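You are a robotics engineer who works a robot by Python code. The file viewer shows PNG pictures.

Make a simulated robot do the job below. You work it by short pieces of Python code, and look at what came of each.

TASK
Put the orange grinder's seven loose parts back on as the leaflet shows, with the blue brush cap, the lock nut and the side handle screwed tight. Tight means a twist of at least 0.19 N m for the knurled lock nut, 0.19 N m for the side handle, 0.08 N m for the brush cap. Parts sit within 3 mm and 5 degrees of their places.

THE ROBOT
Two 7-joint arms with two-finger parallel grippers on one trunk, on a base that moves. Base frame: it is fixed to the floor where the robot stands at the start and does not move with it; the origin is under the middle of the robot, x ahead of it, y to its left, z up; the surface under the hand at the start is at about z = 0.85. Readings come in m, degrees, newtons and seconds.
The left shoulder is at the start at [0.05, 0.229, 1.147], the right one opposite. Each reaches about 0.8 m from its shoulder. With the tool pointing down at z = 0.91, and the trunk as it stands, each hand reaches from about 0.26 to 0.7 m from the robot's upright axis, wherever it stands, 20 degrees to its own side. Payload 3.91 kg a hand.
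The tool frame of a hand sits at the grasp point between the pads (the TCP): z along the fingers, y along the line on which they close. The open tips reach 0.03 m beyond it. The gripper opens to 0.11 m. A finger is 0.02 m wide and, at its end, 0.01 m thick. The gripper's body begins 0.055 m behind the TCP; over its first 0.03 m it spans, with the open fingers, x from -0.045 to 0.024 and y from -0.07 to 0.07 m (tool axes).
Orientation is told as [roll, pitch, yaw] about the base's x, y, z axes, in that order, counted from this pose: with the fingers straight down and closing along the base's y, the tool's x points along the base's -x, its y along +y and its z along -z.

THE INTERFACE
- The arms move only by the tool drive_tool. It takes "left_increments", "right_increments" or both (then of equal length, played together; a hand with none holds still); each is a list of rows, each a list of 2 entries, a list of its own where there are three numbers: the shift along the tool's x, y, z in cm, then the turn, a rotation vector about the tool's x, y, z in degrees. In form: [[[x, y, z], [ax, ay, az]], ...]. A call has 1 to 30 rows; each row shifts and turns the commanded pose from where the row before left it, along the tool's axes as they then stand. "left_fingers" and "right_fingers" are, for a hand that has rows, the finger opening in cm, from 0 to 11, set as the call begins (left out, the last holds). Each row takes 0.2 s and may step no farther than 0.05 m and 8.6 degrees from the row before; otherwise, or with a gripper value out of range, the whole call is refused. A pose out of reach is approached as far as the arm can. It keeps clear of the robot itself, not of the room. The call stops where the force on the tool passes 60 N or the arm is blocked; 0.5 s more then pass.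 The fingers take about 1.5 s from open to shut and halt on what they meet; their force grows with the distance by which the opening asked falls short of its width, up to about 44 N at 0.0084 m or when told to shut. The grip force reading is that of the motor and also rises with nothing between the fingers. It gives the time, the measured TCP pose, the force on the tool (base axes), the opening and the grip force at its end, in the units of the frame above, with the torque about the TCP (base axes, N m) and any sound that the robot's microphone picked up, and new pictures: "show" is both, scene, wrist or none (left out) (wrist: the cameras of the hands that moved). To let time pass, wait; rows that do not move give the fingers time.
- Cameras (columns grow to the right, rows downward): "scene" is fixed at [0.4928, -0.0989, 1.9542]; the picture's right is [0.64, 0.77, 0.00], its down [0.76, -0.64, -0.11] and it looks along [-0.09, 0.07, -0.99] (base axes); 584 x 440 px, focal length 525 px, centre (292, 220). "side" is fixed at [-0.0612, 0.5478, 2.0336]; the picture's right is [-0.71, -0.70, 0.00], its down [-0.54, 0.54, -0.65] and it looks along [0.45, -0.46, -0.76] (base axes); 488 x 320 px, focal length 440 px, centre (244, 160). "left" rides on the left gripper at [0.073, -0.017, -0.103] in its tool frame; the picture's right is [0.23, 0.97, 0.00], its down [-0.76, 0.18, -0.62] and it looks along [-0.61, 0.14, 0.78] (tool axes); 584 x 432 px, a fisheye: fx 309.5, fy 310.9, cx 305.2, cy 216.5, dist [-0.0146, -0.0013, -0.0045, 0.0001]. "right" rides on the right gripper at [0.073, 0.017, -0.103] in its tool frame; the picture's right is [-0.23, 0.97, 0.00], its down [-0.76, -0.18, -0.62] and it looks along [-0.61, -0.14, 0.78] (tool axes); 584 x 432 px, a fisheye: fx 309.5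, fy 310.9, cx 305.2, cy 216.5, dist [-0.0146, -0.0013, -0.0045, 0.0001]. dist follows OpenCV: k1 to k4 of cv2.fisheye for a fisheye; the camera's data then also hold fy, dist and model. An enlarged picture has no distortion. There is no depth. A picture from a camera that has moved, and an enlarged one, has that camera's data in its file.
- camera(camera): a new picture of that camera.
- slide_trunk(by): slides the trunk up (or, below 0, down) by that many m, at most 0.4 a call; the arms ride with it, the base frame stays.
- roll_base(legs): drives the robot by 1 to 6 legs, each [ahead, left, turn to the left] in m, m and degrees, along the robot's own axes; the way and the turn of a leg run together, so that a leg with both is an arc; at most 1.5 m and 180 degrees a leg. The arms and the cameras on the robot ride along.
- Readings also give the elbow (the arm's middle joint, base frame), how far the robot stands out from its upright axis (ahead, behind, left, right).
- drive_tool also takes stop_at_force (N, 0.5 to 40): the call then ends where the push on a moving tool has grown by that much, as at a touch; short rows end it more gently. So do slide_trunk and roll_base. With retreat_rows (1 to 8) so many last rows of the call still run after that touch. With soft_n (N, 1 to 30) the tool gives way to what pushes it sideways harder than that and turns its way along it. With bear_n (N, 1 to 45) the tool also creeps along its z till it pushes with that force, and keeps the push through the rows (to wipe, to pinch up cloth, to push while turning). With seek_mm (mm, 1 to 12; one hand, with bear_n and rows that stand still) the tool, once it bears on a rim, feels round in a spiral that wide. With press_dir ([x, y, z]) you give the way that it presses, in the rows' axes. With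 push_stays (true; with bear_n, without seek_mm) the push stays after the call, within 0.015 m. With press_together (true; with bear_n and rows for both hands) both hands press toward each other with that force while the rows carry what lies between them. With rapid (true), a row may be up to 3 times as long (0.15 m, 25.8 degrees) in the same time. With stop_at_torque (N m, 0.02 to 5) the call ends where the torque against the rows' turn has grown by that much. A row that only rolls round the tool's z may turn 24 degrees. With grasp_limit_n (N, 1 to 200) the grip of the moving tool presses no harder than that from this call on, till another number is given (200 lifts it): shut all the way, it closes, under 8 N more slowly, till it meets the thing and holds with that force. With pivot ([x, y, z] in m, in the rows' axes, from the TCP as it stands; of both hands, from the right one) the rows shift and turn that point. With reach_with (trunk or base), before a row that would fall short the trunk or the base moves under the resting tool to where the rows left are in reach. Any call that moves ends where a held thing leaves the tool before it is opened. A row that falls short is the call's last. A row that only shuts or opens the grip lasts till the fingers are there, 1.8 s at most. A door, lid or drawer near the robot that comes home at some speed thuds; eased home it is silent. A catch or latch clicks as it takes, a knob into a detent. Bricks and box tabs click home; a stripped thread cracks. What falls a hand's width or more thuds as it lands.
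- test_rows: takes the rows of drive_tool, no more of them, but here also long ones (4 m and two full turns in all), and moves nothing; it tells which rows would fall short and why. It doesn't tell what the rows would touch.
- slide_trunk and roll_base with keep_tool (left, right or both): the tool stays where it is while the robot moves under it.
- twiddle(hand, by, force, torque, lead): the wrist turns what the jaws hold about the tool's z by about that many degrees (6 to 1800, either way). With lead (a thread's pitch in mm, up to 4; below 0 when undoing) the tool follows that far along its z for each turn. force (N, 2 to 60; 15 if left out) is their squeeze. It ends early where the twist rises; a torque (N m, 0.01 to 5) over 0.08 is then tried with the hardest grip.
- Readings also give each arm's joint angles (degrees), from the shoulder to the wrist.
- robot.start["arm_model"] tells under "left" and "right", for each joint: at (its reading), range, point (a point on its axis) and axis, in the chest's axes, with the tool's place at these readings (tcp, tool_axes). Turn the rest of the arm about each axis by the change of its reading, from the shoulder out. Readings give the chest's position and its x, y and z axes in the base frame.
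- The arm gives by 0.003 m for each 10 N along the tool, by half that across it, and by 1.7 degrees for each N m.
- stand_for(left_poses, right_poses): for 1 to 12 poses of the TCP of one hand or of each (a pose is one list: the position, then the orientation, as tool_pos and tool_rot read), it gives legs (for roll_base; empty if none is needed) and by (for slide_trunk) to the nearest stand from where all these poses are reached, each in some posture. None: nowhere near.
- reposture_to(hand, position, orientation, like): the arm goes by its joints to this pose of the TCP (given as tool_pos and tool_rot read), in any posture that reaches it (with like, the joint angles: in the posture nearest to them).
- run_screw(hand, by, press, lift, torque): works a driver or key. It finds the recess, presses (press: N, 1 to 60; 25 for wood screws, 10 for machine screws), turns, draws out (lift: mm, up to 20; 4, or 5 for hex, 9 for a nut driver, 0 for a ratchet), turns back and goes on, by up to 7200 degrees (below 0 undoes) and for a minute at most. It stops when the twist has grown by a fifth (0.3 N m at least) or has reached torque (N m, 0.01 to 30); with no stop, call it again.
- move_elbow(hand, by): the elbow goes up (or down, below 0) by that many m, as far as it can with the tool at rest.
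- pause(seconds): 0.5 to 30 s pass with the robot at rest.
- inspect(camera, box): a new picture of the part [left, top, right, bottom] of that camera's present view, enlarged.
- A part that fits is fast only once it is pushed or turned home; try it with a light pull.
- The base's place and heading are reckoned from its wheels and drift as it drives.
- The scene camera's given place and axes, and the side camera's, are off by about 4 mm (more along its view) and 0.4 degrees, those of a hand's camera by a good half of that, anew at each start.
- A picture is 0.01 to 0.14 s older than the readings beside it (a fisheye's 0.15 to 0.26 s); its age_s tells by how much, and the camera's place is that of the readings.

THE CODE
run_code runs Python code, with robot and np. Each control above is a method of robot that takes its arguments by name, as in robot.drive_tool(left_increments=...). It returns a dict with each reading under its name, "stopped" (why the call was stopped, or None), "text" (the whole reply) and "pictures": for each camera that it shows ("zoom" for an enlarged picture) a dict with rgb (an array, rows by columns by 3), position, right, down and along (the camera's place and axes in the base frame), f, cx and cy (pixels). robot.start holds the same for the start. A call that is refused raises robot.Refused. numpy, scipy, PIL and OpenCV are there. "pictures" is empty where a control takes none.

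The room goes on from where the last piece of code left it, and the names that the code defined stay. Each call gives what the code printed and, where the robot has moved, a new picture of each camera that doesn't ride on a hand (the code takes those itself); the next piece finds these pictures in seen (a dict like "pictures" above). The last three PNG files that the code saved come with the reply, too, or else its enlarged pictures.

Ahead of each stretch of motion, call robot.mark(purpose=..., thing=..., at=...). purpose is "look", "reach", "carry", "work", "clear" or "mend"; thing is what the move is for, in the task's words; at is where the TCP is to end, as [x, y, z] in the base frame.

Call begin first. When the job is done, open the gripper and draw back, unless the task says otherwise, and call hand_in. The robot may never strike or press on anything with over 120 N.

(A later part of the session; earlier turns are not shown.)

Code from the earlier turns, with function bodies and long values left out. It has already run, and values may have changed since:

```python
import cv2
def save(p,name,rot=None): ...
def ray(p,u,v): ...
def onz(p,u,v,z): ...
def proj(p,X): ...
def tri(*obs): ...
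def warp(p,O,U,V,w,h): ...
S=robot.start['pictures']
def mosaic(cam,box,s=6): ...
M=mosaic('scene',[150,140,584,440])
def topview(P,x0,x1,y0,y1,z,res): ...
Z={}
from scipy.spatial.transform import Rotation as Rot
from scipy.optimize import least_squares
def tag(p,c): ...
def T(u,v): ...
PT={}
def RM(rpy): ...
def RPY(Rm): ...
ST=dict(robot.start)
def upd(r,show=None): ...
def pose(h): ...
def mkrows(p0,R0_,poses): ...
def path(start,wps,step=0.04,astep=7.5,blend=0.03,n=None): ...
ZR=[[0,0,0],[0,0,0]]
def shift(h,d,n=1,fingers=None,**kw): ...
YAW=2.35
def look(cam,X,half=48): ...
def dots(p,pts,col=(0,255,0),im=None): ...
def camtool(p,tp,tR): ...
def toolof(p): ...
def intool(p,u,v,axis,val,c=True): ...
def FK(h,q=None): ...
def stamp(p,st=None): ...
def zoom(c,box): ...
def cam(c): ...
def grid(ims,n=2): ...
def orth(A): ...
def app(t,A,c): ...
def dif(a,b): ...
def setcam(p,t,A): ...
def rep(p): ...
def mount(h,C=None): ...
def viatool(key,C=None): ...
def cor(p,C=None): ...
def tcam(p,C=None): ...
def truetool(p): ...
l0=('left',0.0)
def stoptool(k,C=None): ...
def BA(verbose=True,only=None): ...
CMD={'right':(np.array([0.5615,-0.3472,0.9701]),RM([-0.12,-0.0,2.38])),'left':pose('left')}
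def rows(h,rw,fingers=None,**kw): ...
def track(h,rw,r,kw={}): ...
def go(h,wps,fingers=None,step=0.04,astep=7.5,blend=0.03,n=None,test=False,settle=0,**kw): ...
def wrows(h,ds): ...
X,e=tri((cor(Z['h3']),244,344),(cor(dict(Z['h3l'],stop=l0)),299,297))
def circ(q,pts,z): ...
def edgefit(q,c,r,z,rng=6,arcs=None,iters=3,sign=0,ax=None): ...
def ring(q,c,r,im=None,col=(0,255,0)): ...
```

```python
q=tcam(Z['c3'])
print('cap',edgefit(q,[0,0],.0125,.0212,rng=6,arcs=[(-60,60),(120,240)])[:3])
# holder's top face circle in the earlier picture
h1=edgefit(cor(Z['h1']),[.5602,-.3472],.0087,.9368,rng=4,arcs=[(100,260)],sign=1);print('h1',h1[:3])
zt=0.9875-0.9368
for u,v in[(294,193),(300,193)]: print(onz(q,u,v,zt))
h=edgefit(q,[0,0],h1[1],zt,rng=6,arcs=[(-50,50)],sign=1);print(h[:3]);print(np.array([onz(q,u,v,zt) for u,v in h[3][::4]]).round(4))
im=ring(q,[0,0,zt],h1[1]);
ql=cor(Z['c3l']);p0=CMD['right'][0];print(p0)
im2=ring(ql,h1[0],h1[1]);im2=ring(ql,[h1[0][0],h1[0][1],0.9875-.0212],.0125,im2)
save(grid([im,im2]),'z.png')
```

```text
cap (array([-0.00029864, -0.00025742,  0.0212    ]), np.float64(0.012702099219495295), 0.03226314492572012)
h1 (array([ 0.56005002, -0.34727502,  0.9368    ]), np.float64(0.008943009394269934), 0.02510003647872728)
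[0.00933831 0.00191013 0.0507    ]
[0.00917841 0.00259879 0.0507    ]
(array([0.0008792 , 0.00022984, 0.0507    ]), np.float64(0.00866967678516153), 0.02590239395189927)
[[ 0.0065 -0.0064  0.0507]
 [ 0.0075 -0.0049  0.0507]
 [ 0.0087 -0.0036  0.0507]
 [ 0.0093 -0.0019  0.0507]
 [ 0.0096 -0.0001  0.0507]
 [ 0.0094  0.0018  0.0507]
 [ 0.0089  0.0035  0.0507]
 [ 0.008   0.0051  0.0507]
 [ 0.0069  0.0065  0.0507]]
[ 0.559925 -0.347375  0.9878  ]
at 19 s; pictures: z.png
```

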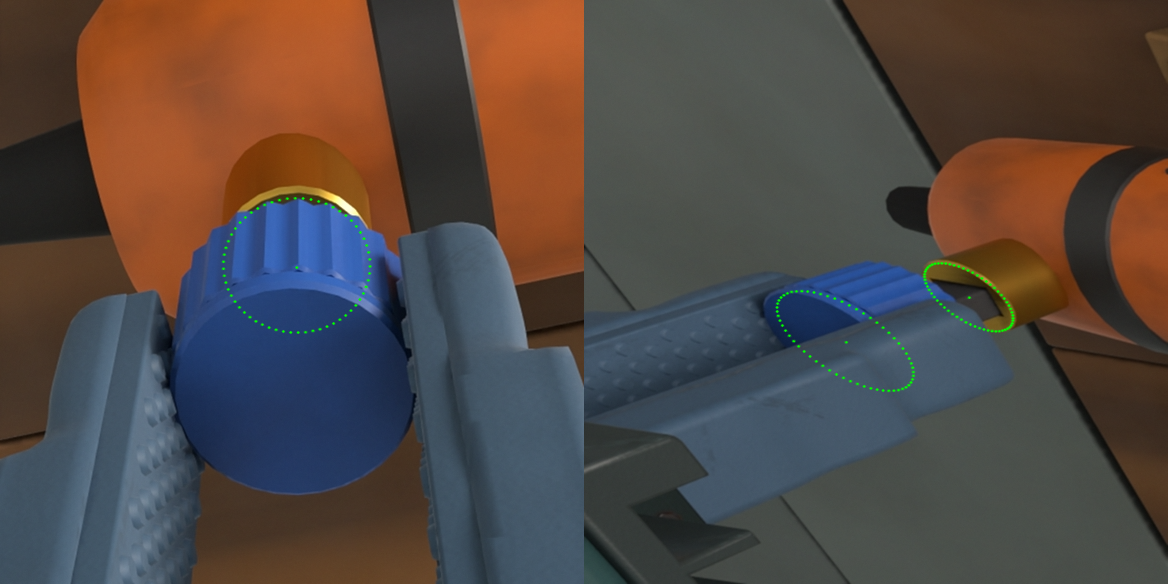

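```python
rows('right',wrows('right',[[-.0004,.0005,-.004],[0,0,-.004]]+[[0,0,-.002]]*8),stop_at_force=4)
Z['c4']=look('right',PT['holder']+[0,0,.005],60);Z['c4l']=look('left',PT['holder']+[0,0,.005],20);Z['c4s']=look('side',PT['holder']+[0,0,.005],20)
save(grid([Z['c4'],Z['c4l'],Z['c4s']],3),'z.png')
```

```text
right t 20.9 pos [0.5598, -0.3472, 0.9727] rot [0.1, 0.1, 2.2] F [-0.1, -0.2, 0.8] T [-0.07, 0.0, 0.0] w 0.0252 g 26.1 q [-61.2, 142.7, 38.2, 69.3, -55.0, 70.1, -167.1]
STOPPED stopped in row 8 (right hand): the force on the tool changed by as much as was asked; the commanded pose now lies on the row's line, as far along as the tool got
  > right joints allow a turn about the tool's z of: [340.0, 0.0]
  (resync) [ 0.0003 -0.0003  0.0089]
at 21 s; pictures: scene, side, z.png
```

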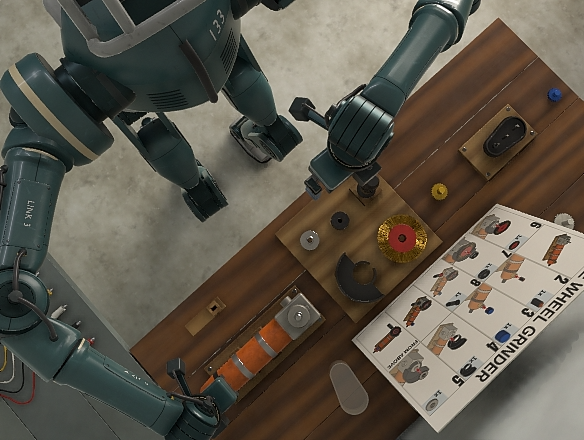

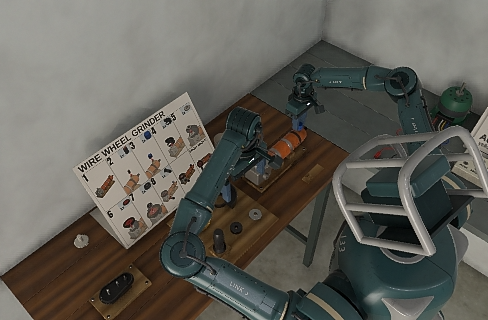

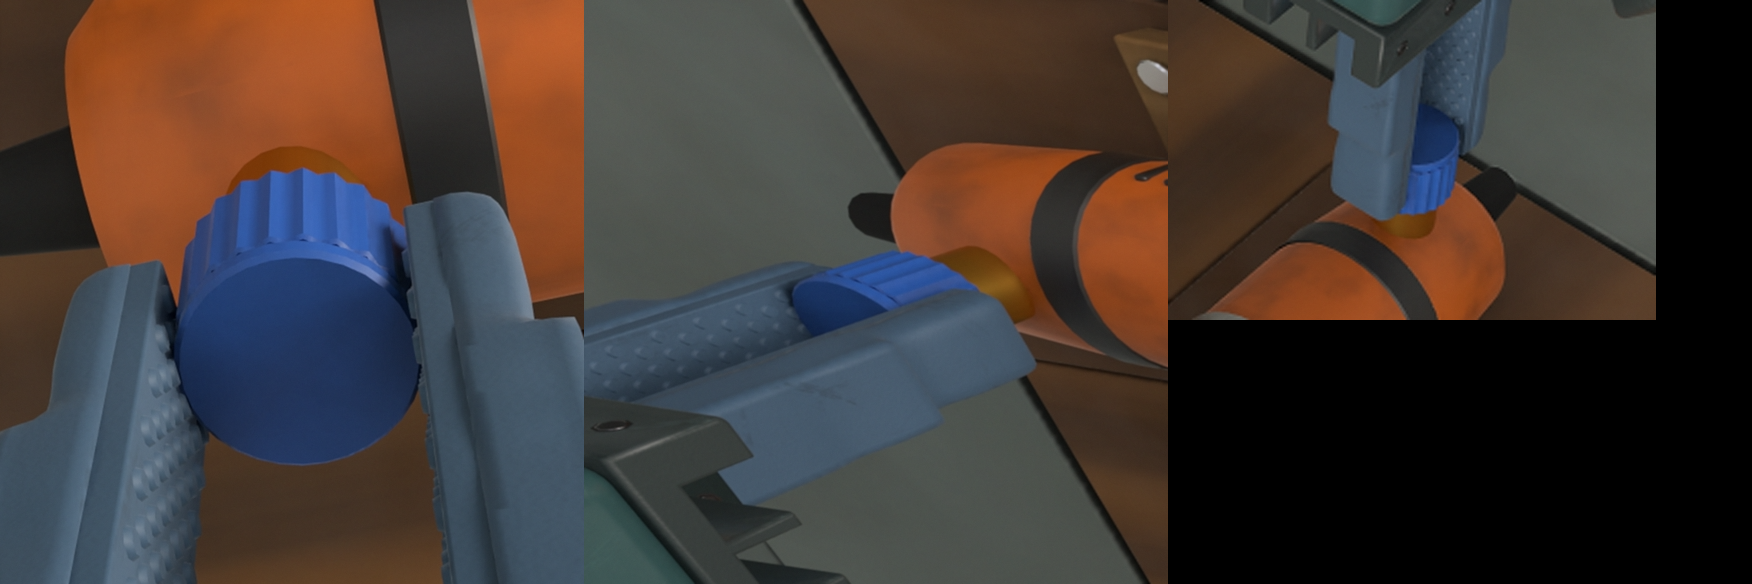

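```python
robot.mark(purpose='work',thing='blue brush cap',at=[0.5598,-0.3472,0.969])
rw=[[[0,0,0],[0,0,15]]]*22
print(robot.test_rows(right_increments=rw)['text'])
r=rows('right',rw,bear_n=4,stop_at_torque=0.11,grasp_limit_n=16)
Z['c5l']=look('left',PT['holder']+[0,0,.005],20);Z['c5s']=look('side',PT['holder']+[0,0,.005],20);Z['c5']=look('right',PT['holder']+[0,0,.005],60)
save(grid([Z['c5'],Z['c5l'],Z['c5s']],3),'z.png')
```

```text
every row is in reach
right t 25.8 pos [0.5605, -0.3478, 0.973] rot [0.0, -0.2, 32.2] F [-0.7, -1.4, 3.4] T [0.04, 0.03, 0.04] w 0.0254 g 18.0 q [-57.1, 147.9, 26.7, 69.7, -44.4, 64.8, 158.7]
  > right joints allow a turn about the tool's z of: [10.0, -330.0]
  (resync) [ 0.0007 -0.0006  0.0003]
at 26 s; pictures: scene, side, z.png
```

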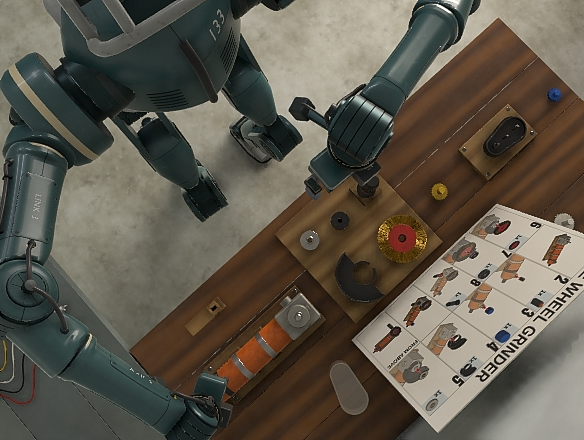

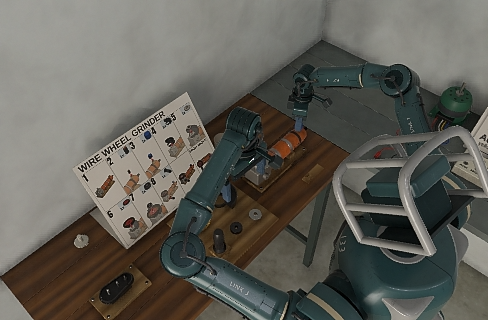

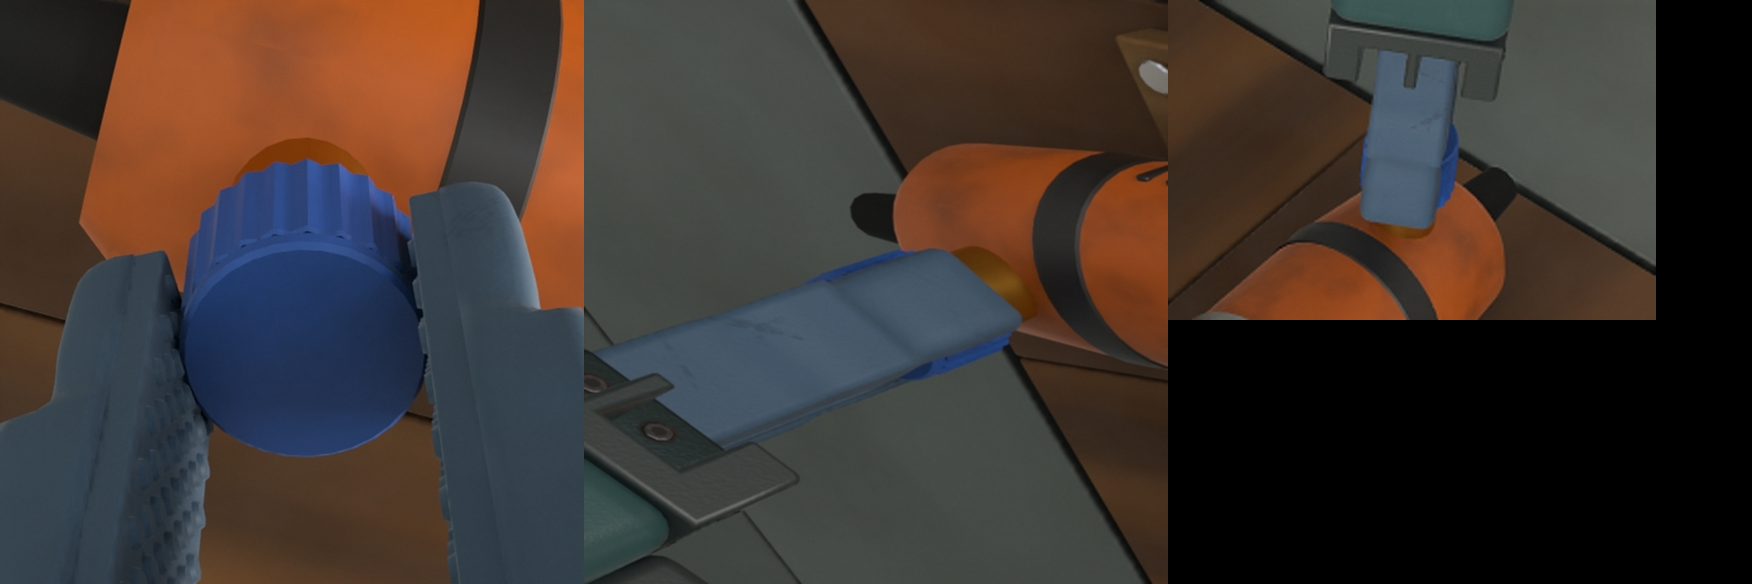

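```python
def same(p,q):
    jj,ii=np.meshgrid(np.arange(p['rgb'].shape[1]),np.arange(p['rgb'].shape[0]))
    return cv2.remap(q['rgb'],((jj-p['cx'])/p['f']*q['f']+q['cx']).astype(np.float32),((ii-p['cy'])/p['f']*q['f']+q['cy']).astype(np.float32),cv2.INTER_CUBIC)
def big(im,x0,y0,x1,y1,s): return cv2.resize(im[y0:y1,x0:x1],None,fx=s,fy=s,interpolation=cv2.INTER_CUBIC)
a=Z['c4l']['rgb'];b=same(Z['c4l'],Z['c5l']);c=Z['c4s']['rgb'];d=same(Z['c4s'],Z['c5s'])
save(grid([big(a,190,220,470,400,3),big(c,140,80,350,215+25,4),big(b,190,220,470,400,3),big(d,140,80,350,240,4)]),'z.png')
for k in('c3','c4','c5'): print(edgefit(tcam(Z[k]),[0,0],.0125,.0212,rng=6,arcs=[(-60,60),(120,240)])[:3],Z[k]['position'])
print(r['text'])
```

```text
(array([-0.00029864, -0.00025742,  0.0212    ]), np.float64(0.012702099219495295), 0.03226314492572012) [ 0.4878 -0.333   1.091 ]
(array([-0.00021135, -0.00021444,  0.0212    ]), np.float64(0.012690050135031883), 0.028213039693510654) [ 0.4872 -0.3319  1.0764]
(array([-0.00040015, -0.00023018,  0.0212    ]), np.float64(0.012671720873698632), 0.03245545504690795) [ 0.4883 -0.3699  1.0742]
time_s: 25.8
left_tool_pos: [0.4097, 0.0727, 1.174]
left_tool_rot: [0.0, -0.1, 0.1]
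left_wrist_force: [0.1, -0.2, -0.3]
left_wrist_torque: [-0.03, 0.0, 0.01]
left_gripper_width: 0.1102
left_grip_force: 0.1
left_joint angles: [112.4, 24.4, -78.5, 93.0, -67.4, 108.7, -105.5]
left_elbow: [0.3161, 0.3378, 1.2607]
right_tool_pos: [0.5605, -0.3478, 0.973]
right_tool_rot: [0.0, -0.2, 32.2]
right_wrist_force: [-0.7, -1.4, 3.4]
right_wrist_torque: [0.04, 0.03, 0.04]
right_gripper_width: 0.0254
right_grip_force: 18.0
right_joint angles: [-57.1, 147.9, 26.7, 69.7, -44.4, 64.8, 158.7]
right_elbow: [0.2866, -0.3858, 1.2769]
right joints allow a turn about the tool's z of: [10.0, -330.0]
trunk travel left (down, up): [-0.366, 0.137]
robot x, y, heading: [-0.0002, -0.0011, -0.1]
stands out: [0.61, 0.295, 0.403, 0.456]
chest position: [0.0001, -0.0, 1.1474]
chest axes: [[1.0, 0.0, 0.0004], [0.0, 1.0, 0.0], [-0.0004, 0.0, 1.0]]
at 26 s; pictures: z.png
```

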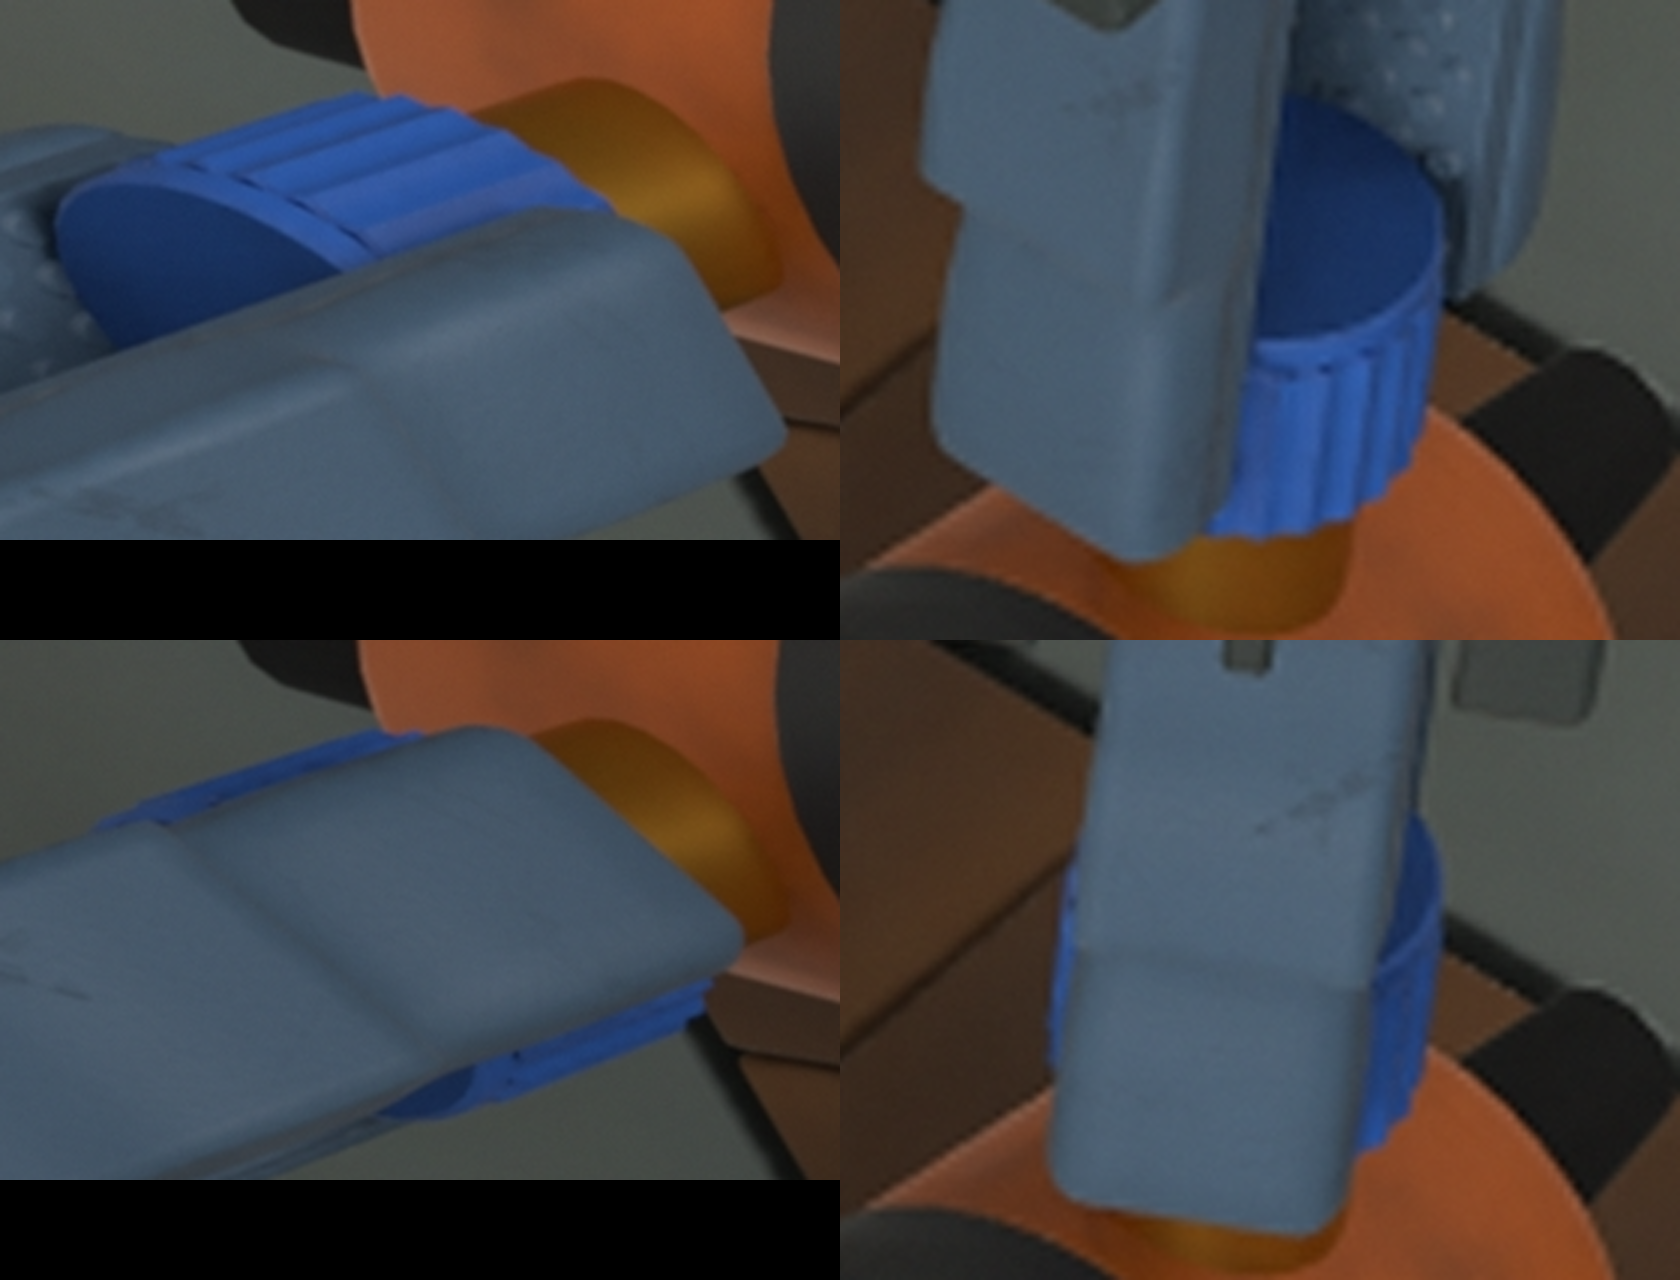

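```python
r=upd(robot.twiddle(hand='right',by=720,force=15,torque=0.12,lead=1.2),'right');CMD['right']=pose('right')
Z['c6l']=look('left',PT['holder']+[0,0,.005],20);Z['c6s']=look('side',PT['holder']+[0,0,.005],20);Z['c6']=look('right',PT['holder']+[0,0,.005],60)
save(grid([Z['c6'],Z['c6l'],Z['c6s']],3),'z.png')
```

```text
right t 54.2 pos [0.5575, -0.3479, 0.9724] rot [1.1, -0.5, 17.9] F [-0.4, 2.3, 0.5] T [-0.1, -0.05, 0.01] w 0.0254 g 12.8 q [-57.4, 147.1, 27.0, 69.7, -44.1, 64.6, 172.4]
STOPPED the arm has no room for the strokes
  > fingers rolled: 216.0
  > strokes: 7
at 54 s; pictures: scene, side, z.png
```

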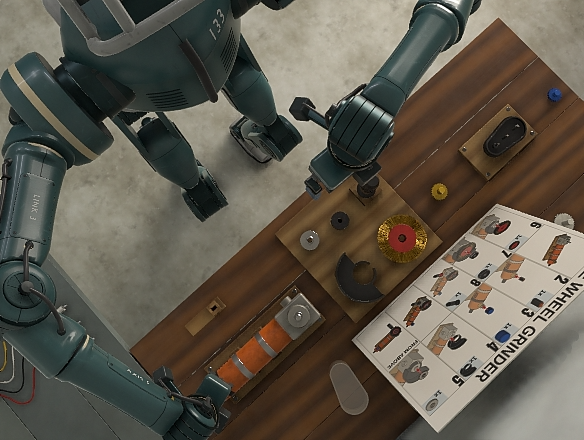

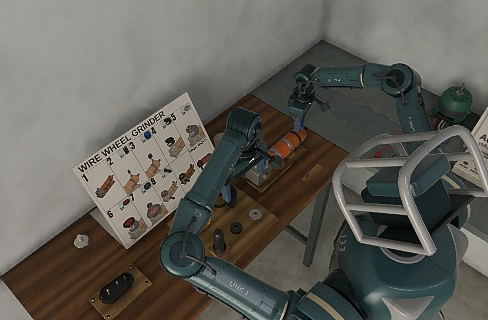

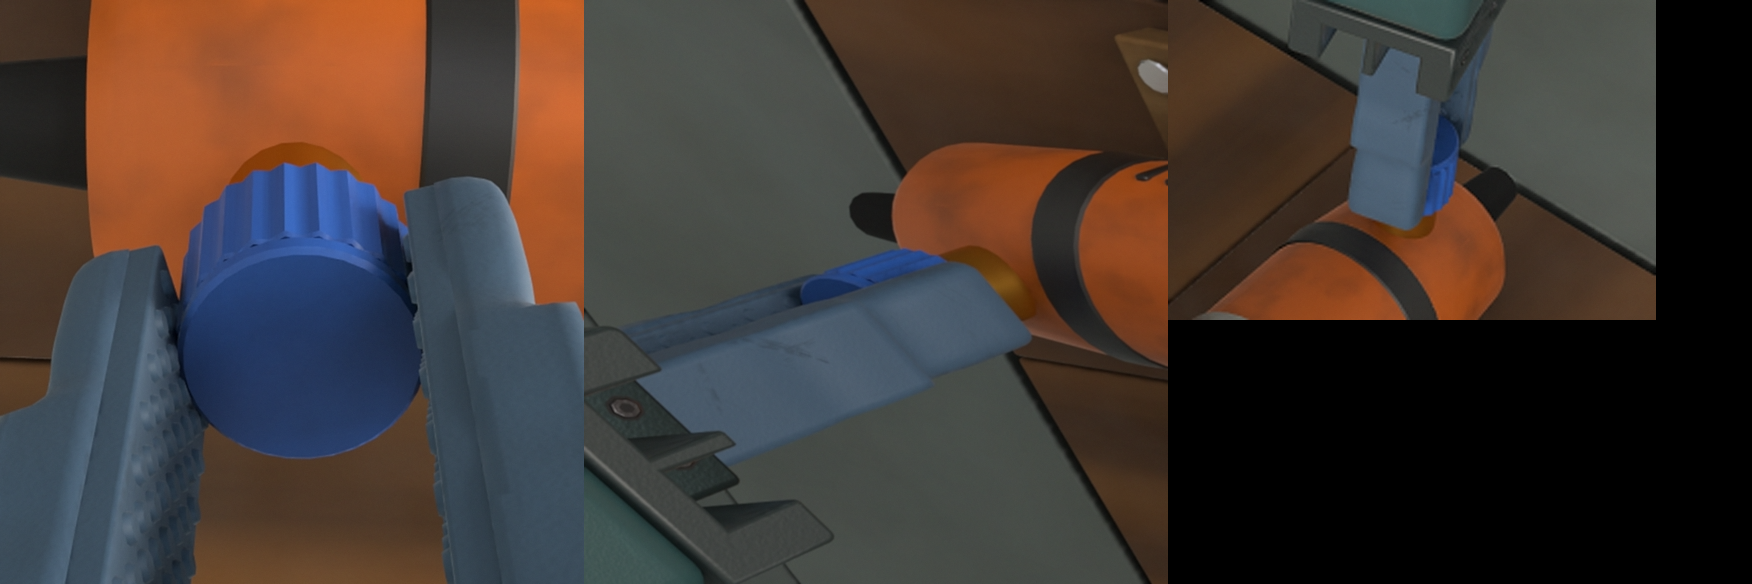

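```python
def zfit(q,cxy,r,z0,arcs,rng=5):
    from scipy.ndimage import map_coordinates,gaussian_filter
    im=gaussian_filter(q['rgb'].astype(float),(0.8,0.8,0))
    th=np.radians(np.concatenate([np.arange(a,b,3.) for a,b in arcs]));best=[]
    for z in np.arange(z0-rng/1000,z0+rng/1000,.0001):
        f=lambda rr:proj(q,np.c_[cxy[0]+rr*np.cos(th),cxy[1]+rr*np.sin(th),np.full(len(th),z)])
        uv=f(r);n=f(r*1.01)-uv;n/=np.linalg.norm(n,axis=1)[:,None]
        g=lambda pp:np.stack([map_coordinates(im[...,k],[pp[:,1],pp[:,0]],order=1) for k in range(3)],-1)
        best.append((np.sqrt(np.linalg.norm(g(uv+n)-g(uv-n),axis=1)).mean(),z))
    return max(best)
ims=[]
for k in('c4','c6'):
    a=same(Z['c4l'],Z[k+'l']);c=same(Z['c4s'],Z[k+'s']);ims+=[big(a,190,220,470,400,3),big(c,140,100,350,235,4)]
save(grid(ims),'z.png')
for k in('c4','c5','c6'): print(edgefit(tcam(Z[k]),[0,0],.0125,.0212,rng=6,arcs=[(-60,60),(120,240)])[:3],Z[k]['position'])
print(FK('right')[0],RPY(FK('right')[1]))
```

```text
(array([-0.00021135, -0.00021444,  0.0212    ]), np.float64(0.012690050135031883), 0.028213039693510654) [ 0.4872 -0.3319  1.0764]
(array([-0.00040015, -0.00023018,  0.0212    ]), np.float64(0.012671720873698632), 0.03245545504690795) [ 0.4883 -0.3699  1.0742]
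(array([-0.00040574, -0.00011106,  0.0212    ]), np.float64(0.013487101902871333), 0.07657387075825275) [ 0.4845 -0.3543  1.0735]
[ 0.55938848 -0.34821632  0.97198122] [ 0.93517331 -0.53743788 17.87339476]
at 54 s; pictures: z.png
```

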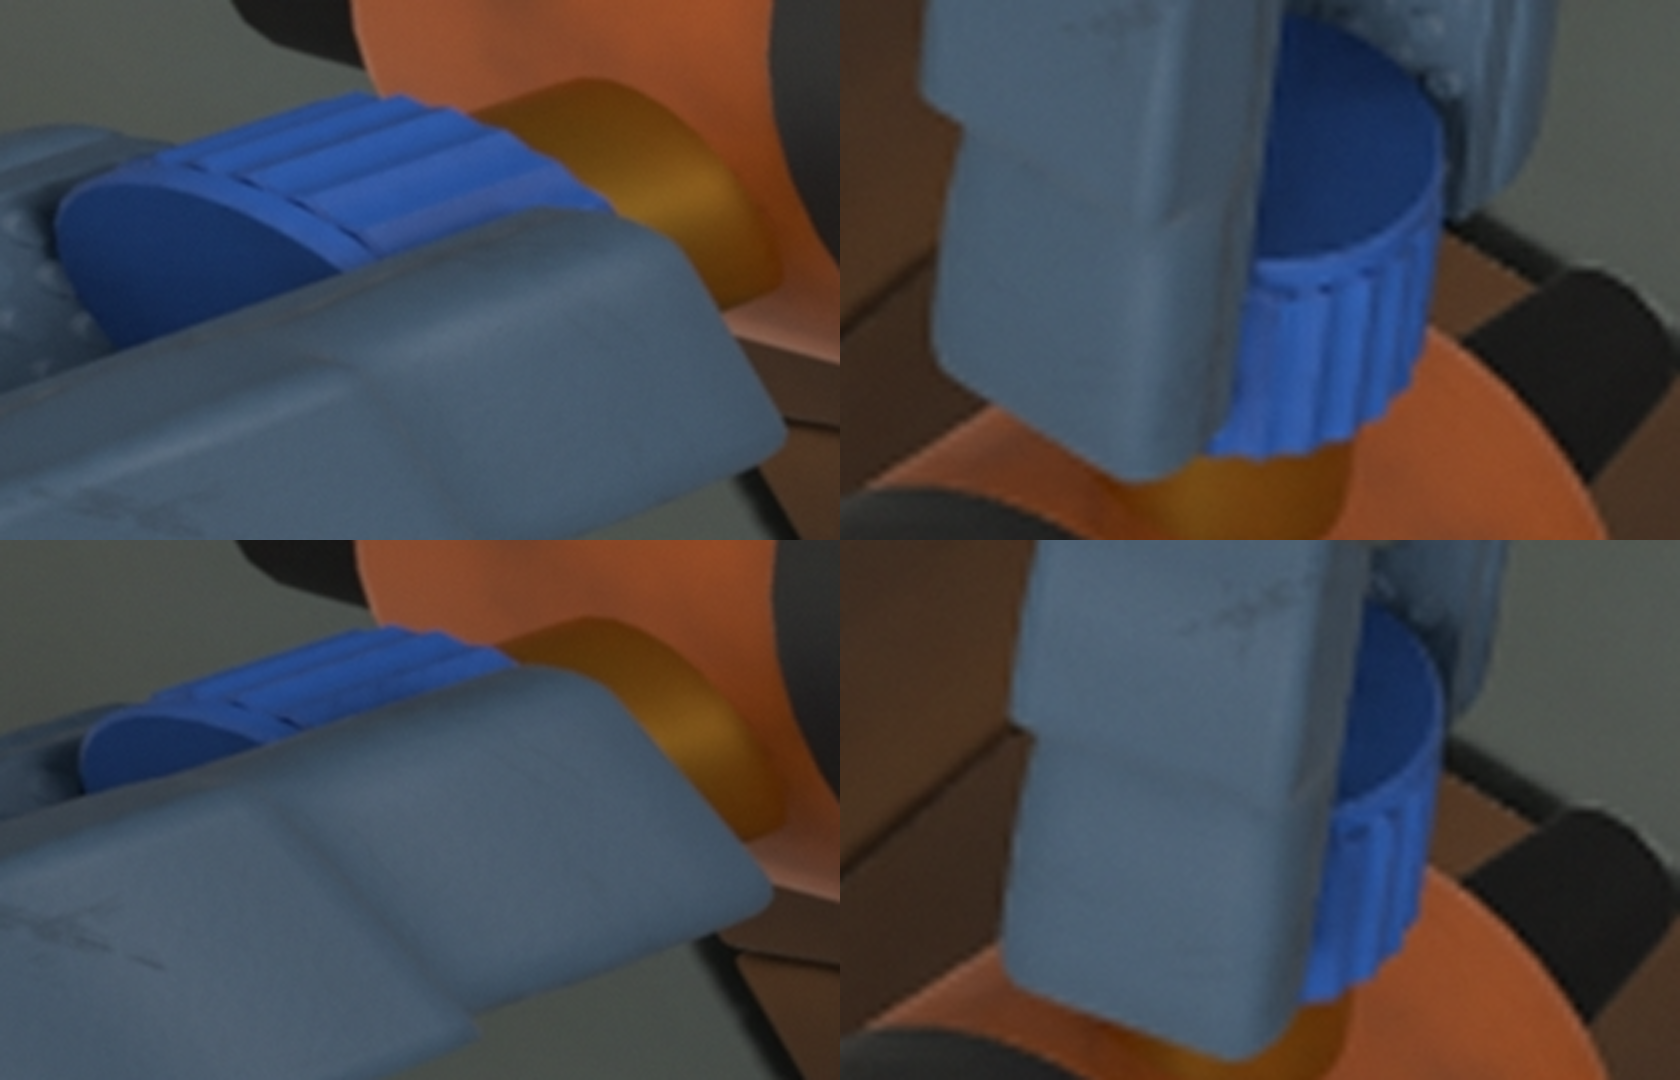

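```python
rows('right',[ZR],fingers=3.6)
CMD['right']=pose('right')
rows('right',[[[0,0,0],[0,0,-12]]]+[[[0,0,0],[0,0,-23.5]]]*13)
CMD['right']=pose('right');yw=ST['right_tool_rot'][2]
go('right',[([0.5597,-0.3471,0.9708],[0,0,yw+6])],settle=1)
Z['c7']=look('right',PT['holder']+[0,0,.005],60)
print(edgefit(tcam(Z['c7']),[0,0],.0125,.0205,rng=8)[:3])
save(Z['c7'],'z.png')
```

```text
right t 54.9 pos [0.5592, -0.3511, 0.972] rot [1.1, -0.5, 17.8] F [-0.4, -0.4, -0.8] T [-0.02, 0.02, -0.04] w 0.0361 g 0.1 q [-57.5, 147.0, 27.0, 69.5, -44.1, 64.7, 172.2]
  > left_mean force: [-0.09, 0.31, -0.17]
  > right_mean force: [-0.29, 0.72, -0.1]
  > right joints allow a turn about the tool's z of: [0.0, -350.0]
right t 58.1 pos [0.5585, -0.3492, 0.9702] rot [1.1, 0.0, -24.9] F [-0.3, 0.5, -0.3] T [0.0, 0.0, 0.04] w 0.0361 g 0.0 q [-66.8, 137.3, 51.0, 70.3, -64.9, 74.6, -136.8]
  > right joints allow a turn about the tool's z of: [310.0, -30.0]
right t 58.9 pos [0.5598, -0.3459, 0.9719] rot [-0.2, -0.1, -19.2] F [-0.1, -0.6, -0.4] T [0.01, 0.03, -0.01] w 0.0361 g 0.1 q [-67.1, 138.5, 51.0, 69.6, -65.5, 75.3, -141.7]
  > right joints allow a turn about the tool's z of: [320.0, -30.0]
(array([-8.90242317e-05, -1.60975393e-03,  2.05000000e-02]), np.float64(0.012528163274197248), 0.035924870983208845)
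at 59 s; pictures: scene, side, z.png
```

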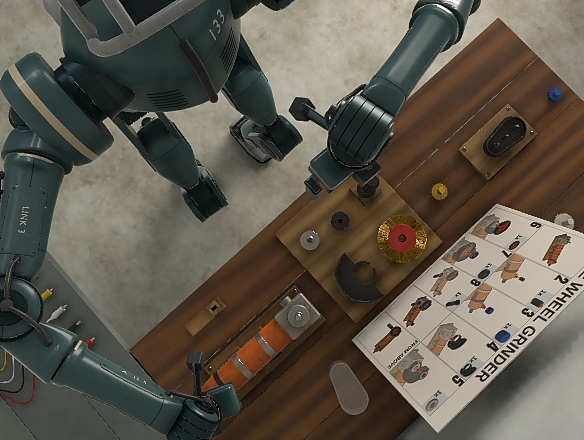

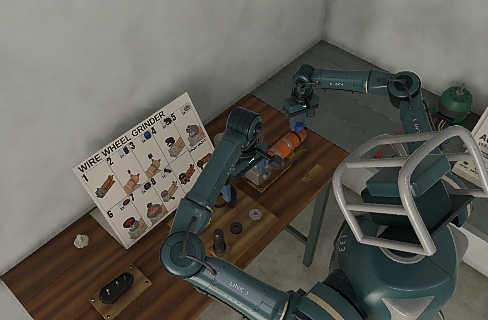

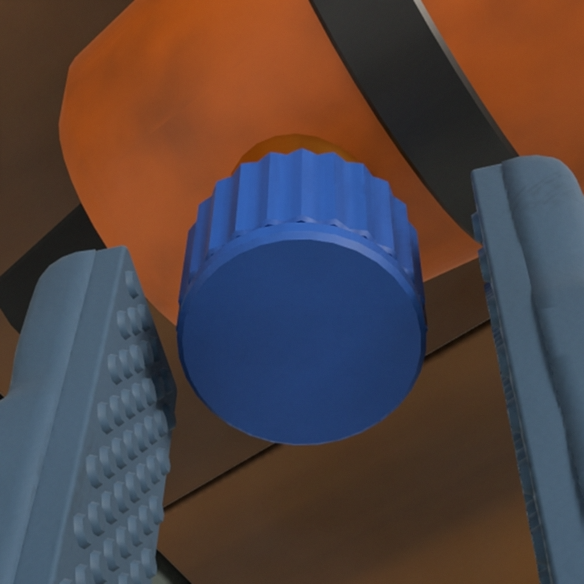

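```python
rows('right',[[[-.06,-.13,.05],[0,0,0]]]+[ZR]*3,fingers=0,grasp_limit_n=16)
r=rows('right',[[[0,0,0],[0,0,12]]]*26,bear_n=3,stop_at_torque=0.11)
Z['c8l']=look('left',PT['holder']+[0,0,.005],20);Z['c8s']=look('side',PT['holder']+[0,0,.005],20);Z['c8']=look('right',PT['holder']+[0,0,.005],60)
save(grid([Z['c8'],Z['c8l'],Z['c8s']],3),'z.png')
```

```text
right t 60.2 pos [0.561, -0.3481, 0.9721] rot [-0.3, -0.2, -19.4] F [-1.4, -1.9, 0.1] T [-0.04, 0.08, 0.0] w 0.0251 g 12.9 q [-67.1, 138.4, 51.0, 69.4, -65.5, 75.5, -141.9]
  > left_mean force: [-0.23, -0.19, -0.07]
  > right_mean force: [-0.5, -0.14, 0.17]
  > right joints allow a turn about the tool's z of: [320.0, -30.0]
right t 65.8 pos [0.5606, -0.3466, 0.9703] rot [0.1, 0.1, 28.6] F [-2.8, 0.7, 3.9] T [-0.01, 0.03, 0.01] w 0.0249 g 13.4 q [-57.9, 147.8, 27.2, 69.1, -44.7, 65.2, 162.2]
  > right joints allow a turn about the tool's z of: [10.0, -340.0]
  (resync) [ 0.0004  0.0016 -0.0007]
at 66 s; pictures: scene, side, z.png
```

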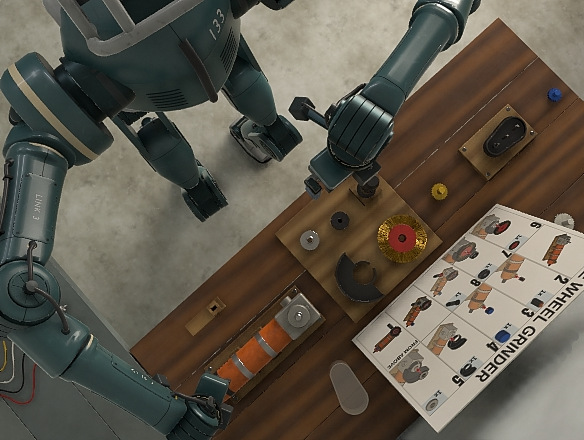

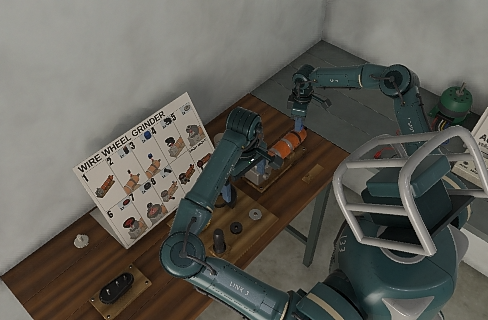

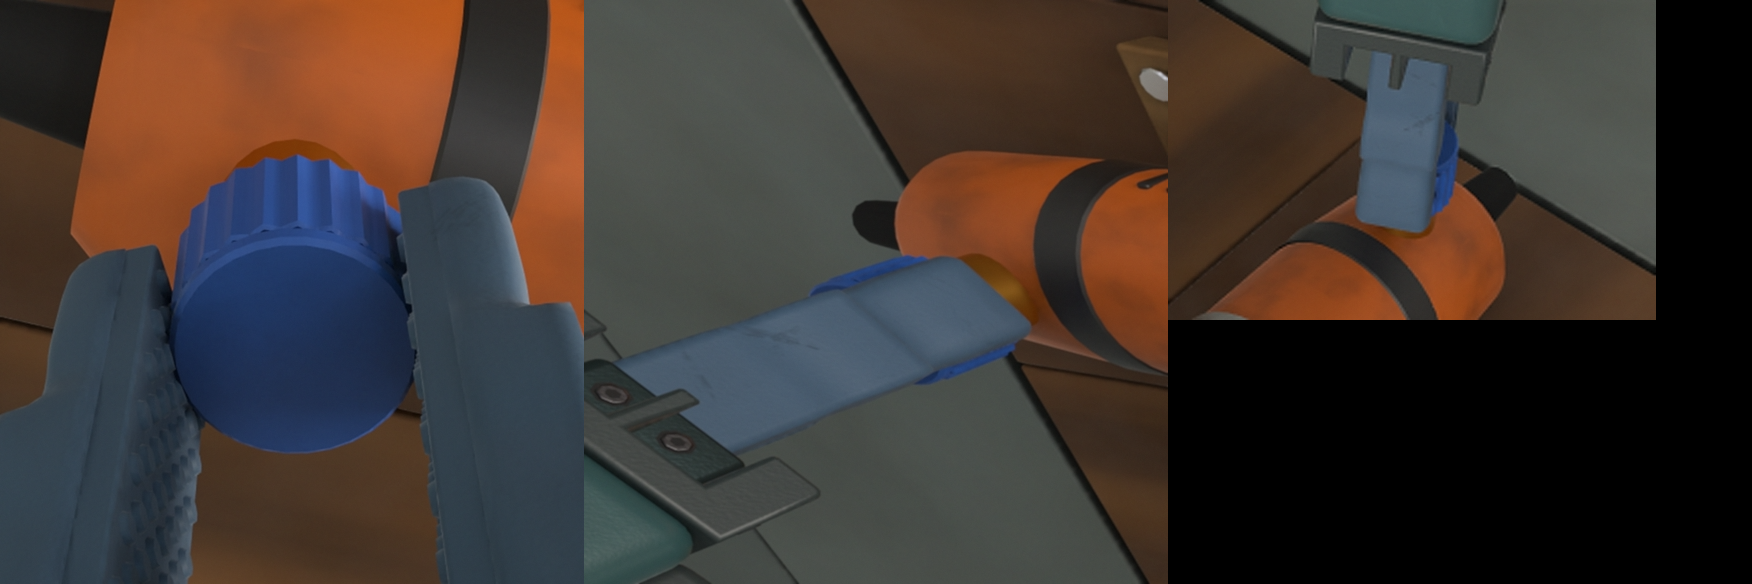

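```python
def roll(a): return [[0,0,0],[0,0,float(a)]]
def back(h,ang,opening):
    n=int(np.ceil((ang-20)/24))
    return rows(h,[ZR,ZR,roll(-10)]+[roll(-(ang-20)/n)]*n+[roll(-10)],fingers=opening)
back('right',324,3.6)
rows('right',[ZR],fingers=0,grasp_limit_n=16)
r=rows('right',[roll(12)]*27,bear_n=3,stop_at_torque=0.11)
Z['c8l']=look('left',PT['holder']+[0,0,.005],20);Z['c8s']=look('side',PT['holder']+[0,0,.005],20);Z['c8']=look('right',PT['holder']+[0,0,.005],60)
save(grid([Z['c8'],Z['c8l'],Z['c8s']],3),'z.png')
```

```text
right t 70.3 pos [0.5602, -0.3465, 0.969] rot [0.1, 0.3, -6.8] F [-0.1, -1.1, 0.2] T [-0.03, 0.0, -0.01] w 0.0359 g 0.0 q [-66.8, 138.9, 49.4, 69.2, -64.0, 74.5, -155.1]
  > right joints allow a turn about the tool's z of: [330.0, -10.0]
right t 71.8 pos [0.5599, -0.347, 0.9693] rot [0.0, 0.2, -7.2] F [-1.3, -1.4, -0.7] T [0.02, 0.02, 0.02] w 0.0253 g 13.5 q [-66.7, 138.9, 49.3, 69.2, -64.0, 74.5, -154.6]
  > left_mean force: [0.14, -0.22, -0.06]
  > right_mean force: [-0.07, -0.31, -0.04]
  > right joints allow a turn about the tool's z of: [330.0, -10.0]
right t 76.2 pos [0.5586, -0.3467, 0.9678] rot [0.3, -0.2, 137.7] F [-1.5, -0.1, 0.3] T [0.05, -0.06, -0.11] w 0.0253 g 13.6 q [-58.1, 147.4, 27.9, 69.6, -45.7, 65.3, 53.9]
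STOPPED stopped in row 20 (right hand): the torque grew by the amount asked; the commanded pose is now the measured one
  > right joints allow a turn about the tool's z of: [110.0, -230.0]
  (resync) [-0.0018 -0.     -0.002 ]
at 76 s; pictures: scene, side, z.png
```

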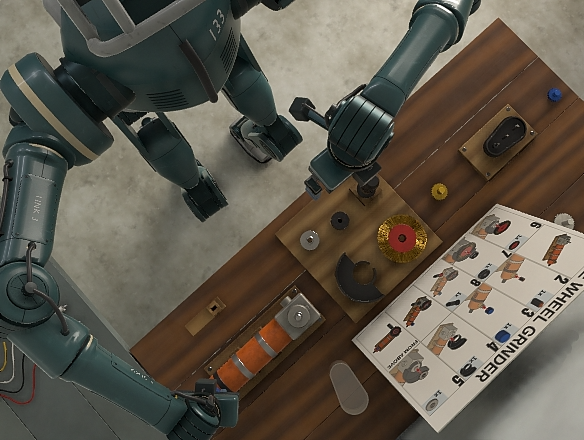

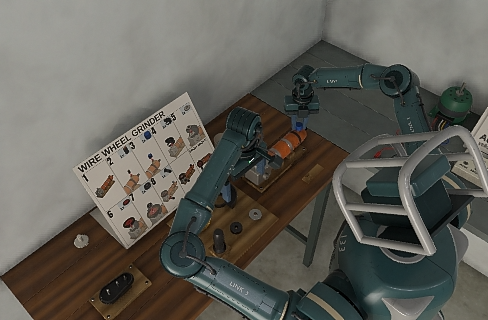

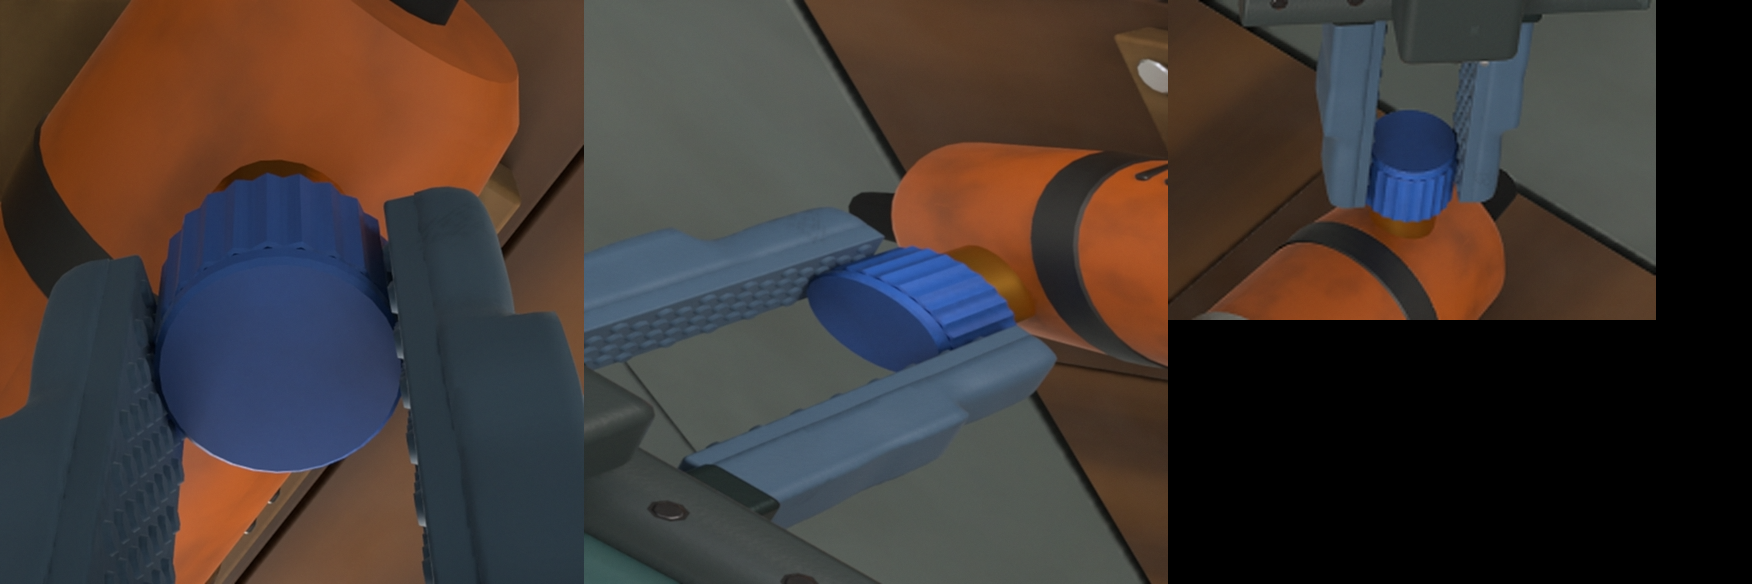

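```python
def twist(h): return -float(np.array(ST[h+'_wrist_torque'])@pose(h)[1][:,2])
def quiet(h,rw,**kw):
    r=upd(robot.drive_tool(**{h+'_increments':rw},**kw));track(h,rw,r,kw)
    for l in r['text'].split('\n'):
        if 'sound' in l or 'heard' in l: print('  >',l)
    if r['stopped']: print(r['stopped'])
    return r
def snug(h,goal,step=2,nmax=12):
    ok=0
    for i in range(nmax):
        quiet(h,[roll(step if ok==0 else step/2)]);t=twist(h);print(i,round(t,3),ST[h+'_tool_rot'],ST[h+'_wrist_force'],ST[h+'_gripper_width'])
        if t>=goal: ok+=1
        if ok>=2 or t>goal*1.3: break
snug('right',0.13)
Z['c9']=look('right',PT['holder']+[0,0,.005],60)
save(grid([Z['c8'],same(Z['c8'],Z['c9'])]),'z.png')
```

```text
0 0.14 [0.2, -0.2, 136.0] [-0.4, -0.3, 0.7] 0.0253
1 0.141 [0.5, -0.2, 135.1] [-1.9, -0.4, 1.3] 0.0253
at 77 s; pictures: scene, side, z.png
```

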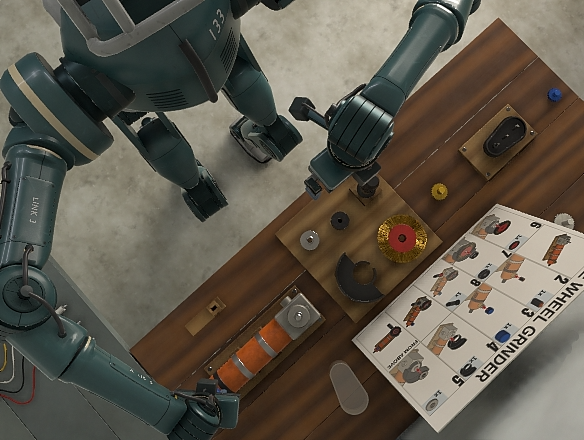

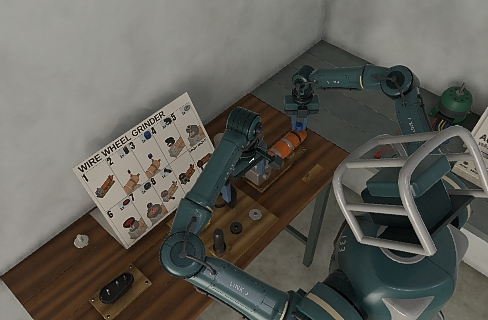

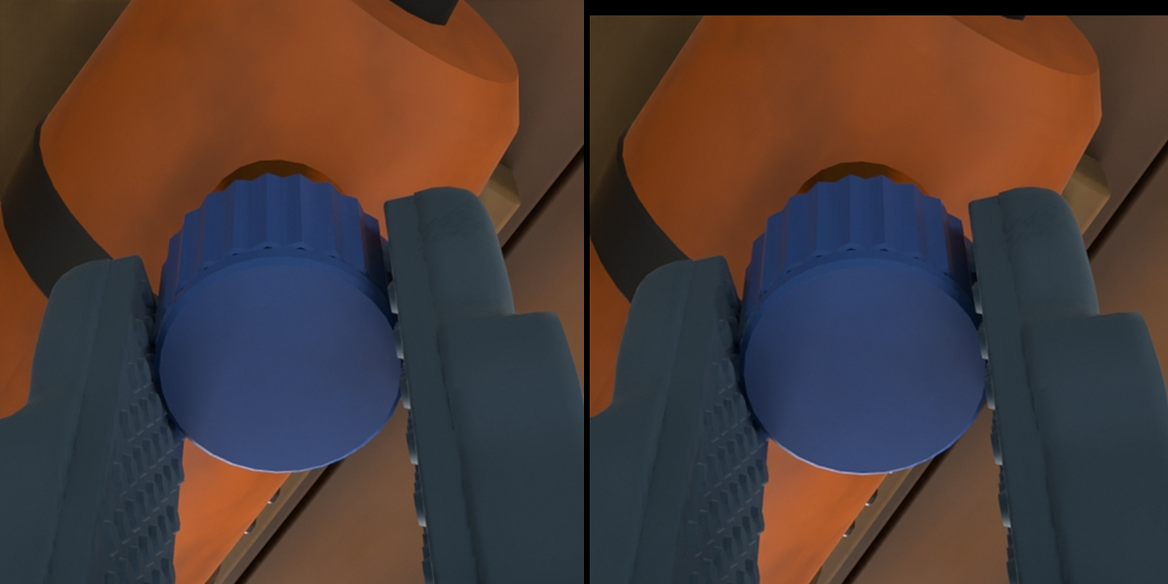

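```python
robot.mark(purpose='clear',thing='blue brush cap',at=[0.5598,-0.347,1.01])
rows('right',[ZR],fingers=4.0)
Z['g0']=look('scene',[.575,0.0,.87],45);Z['k0']=look('scene',[.55,-.133,.93],30)
Z['g0l']=look('left',[.575,0.0,.87],45);Z['k0l']=look('left',[.55,-.133,.935],35)
save(topview(cor(Z['g0']),0.51,0.64,-0.045,0.06,0.865,0.00015),'a.png')
save(topview(cor(Z['k0']),0.50,0.595,-0.18,-0.09,0.935,0.0001),'b.png')
save(grid([Z['g0l'],Z['k0l']]),'z.png')
sc=cor(tag(dict(S['scene']),'scene'));sd=cor(tag(dict(S['side']),'side'))
print('leaflet top right',tri((sc,437,432),(sd,187,92)),'bottom',onz(sc,352,340,.85),onz(sc,497,204,.85))
print('glass',onz(sc,341,372,.8465),onz(sc,354,401,.95))
```

```text
right t 78.1 pos [0.5593, -0.3468, 0.9673] rot [0.3, -0.2, 134.9] F [-0.4, 0.3, -0.7] T [0.0, -0.01, -0.01] w 0.0401 g 0.1 q [-59.6, 145.7, 31.6, 69.4, -49.4, 66.9, 58.1]
  > left_mean force: [-0.24, 0.16, -0.08]
  > right_mean force: [-0.84, 0.33, 0.4]
  > right joints allow a turn about the tool's z of: [110.0, -230.0]
leaflet top right (array([ 0.81191855, -0.07636314,  1.11192056]), [7.991050956891376e-05, 7.991050956883675e-05]) bottom [ 0.66353093 -0.08213258  0.85      ] [0.64681389 0.33780292 0.85      ]
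glass [ 0.69833461 -0.14135654  0.8465    ] [ 0.73403547 -0.1528841   0.95      ]
at 78 s; pictures: scene, side, a.png, b.png, z.png
```

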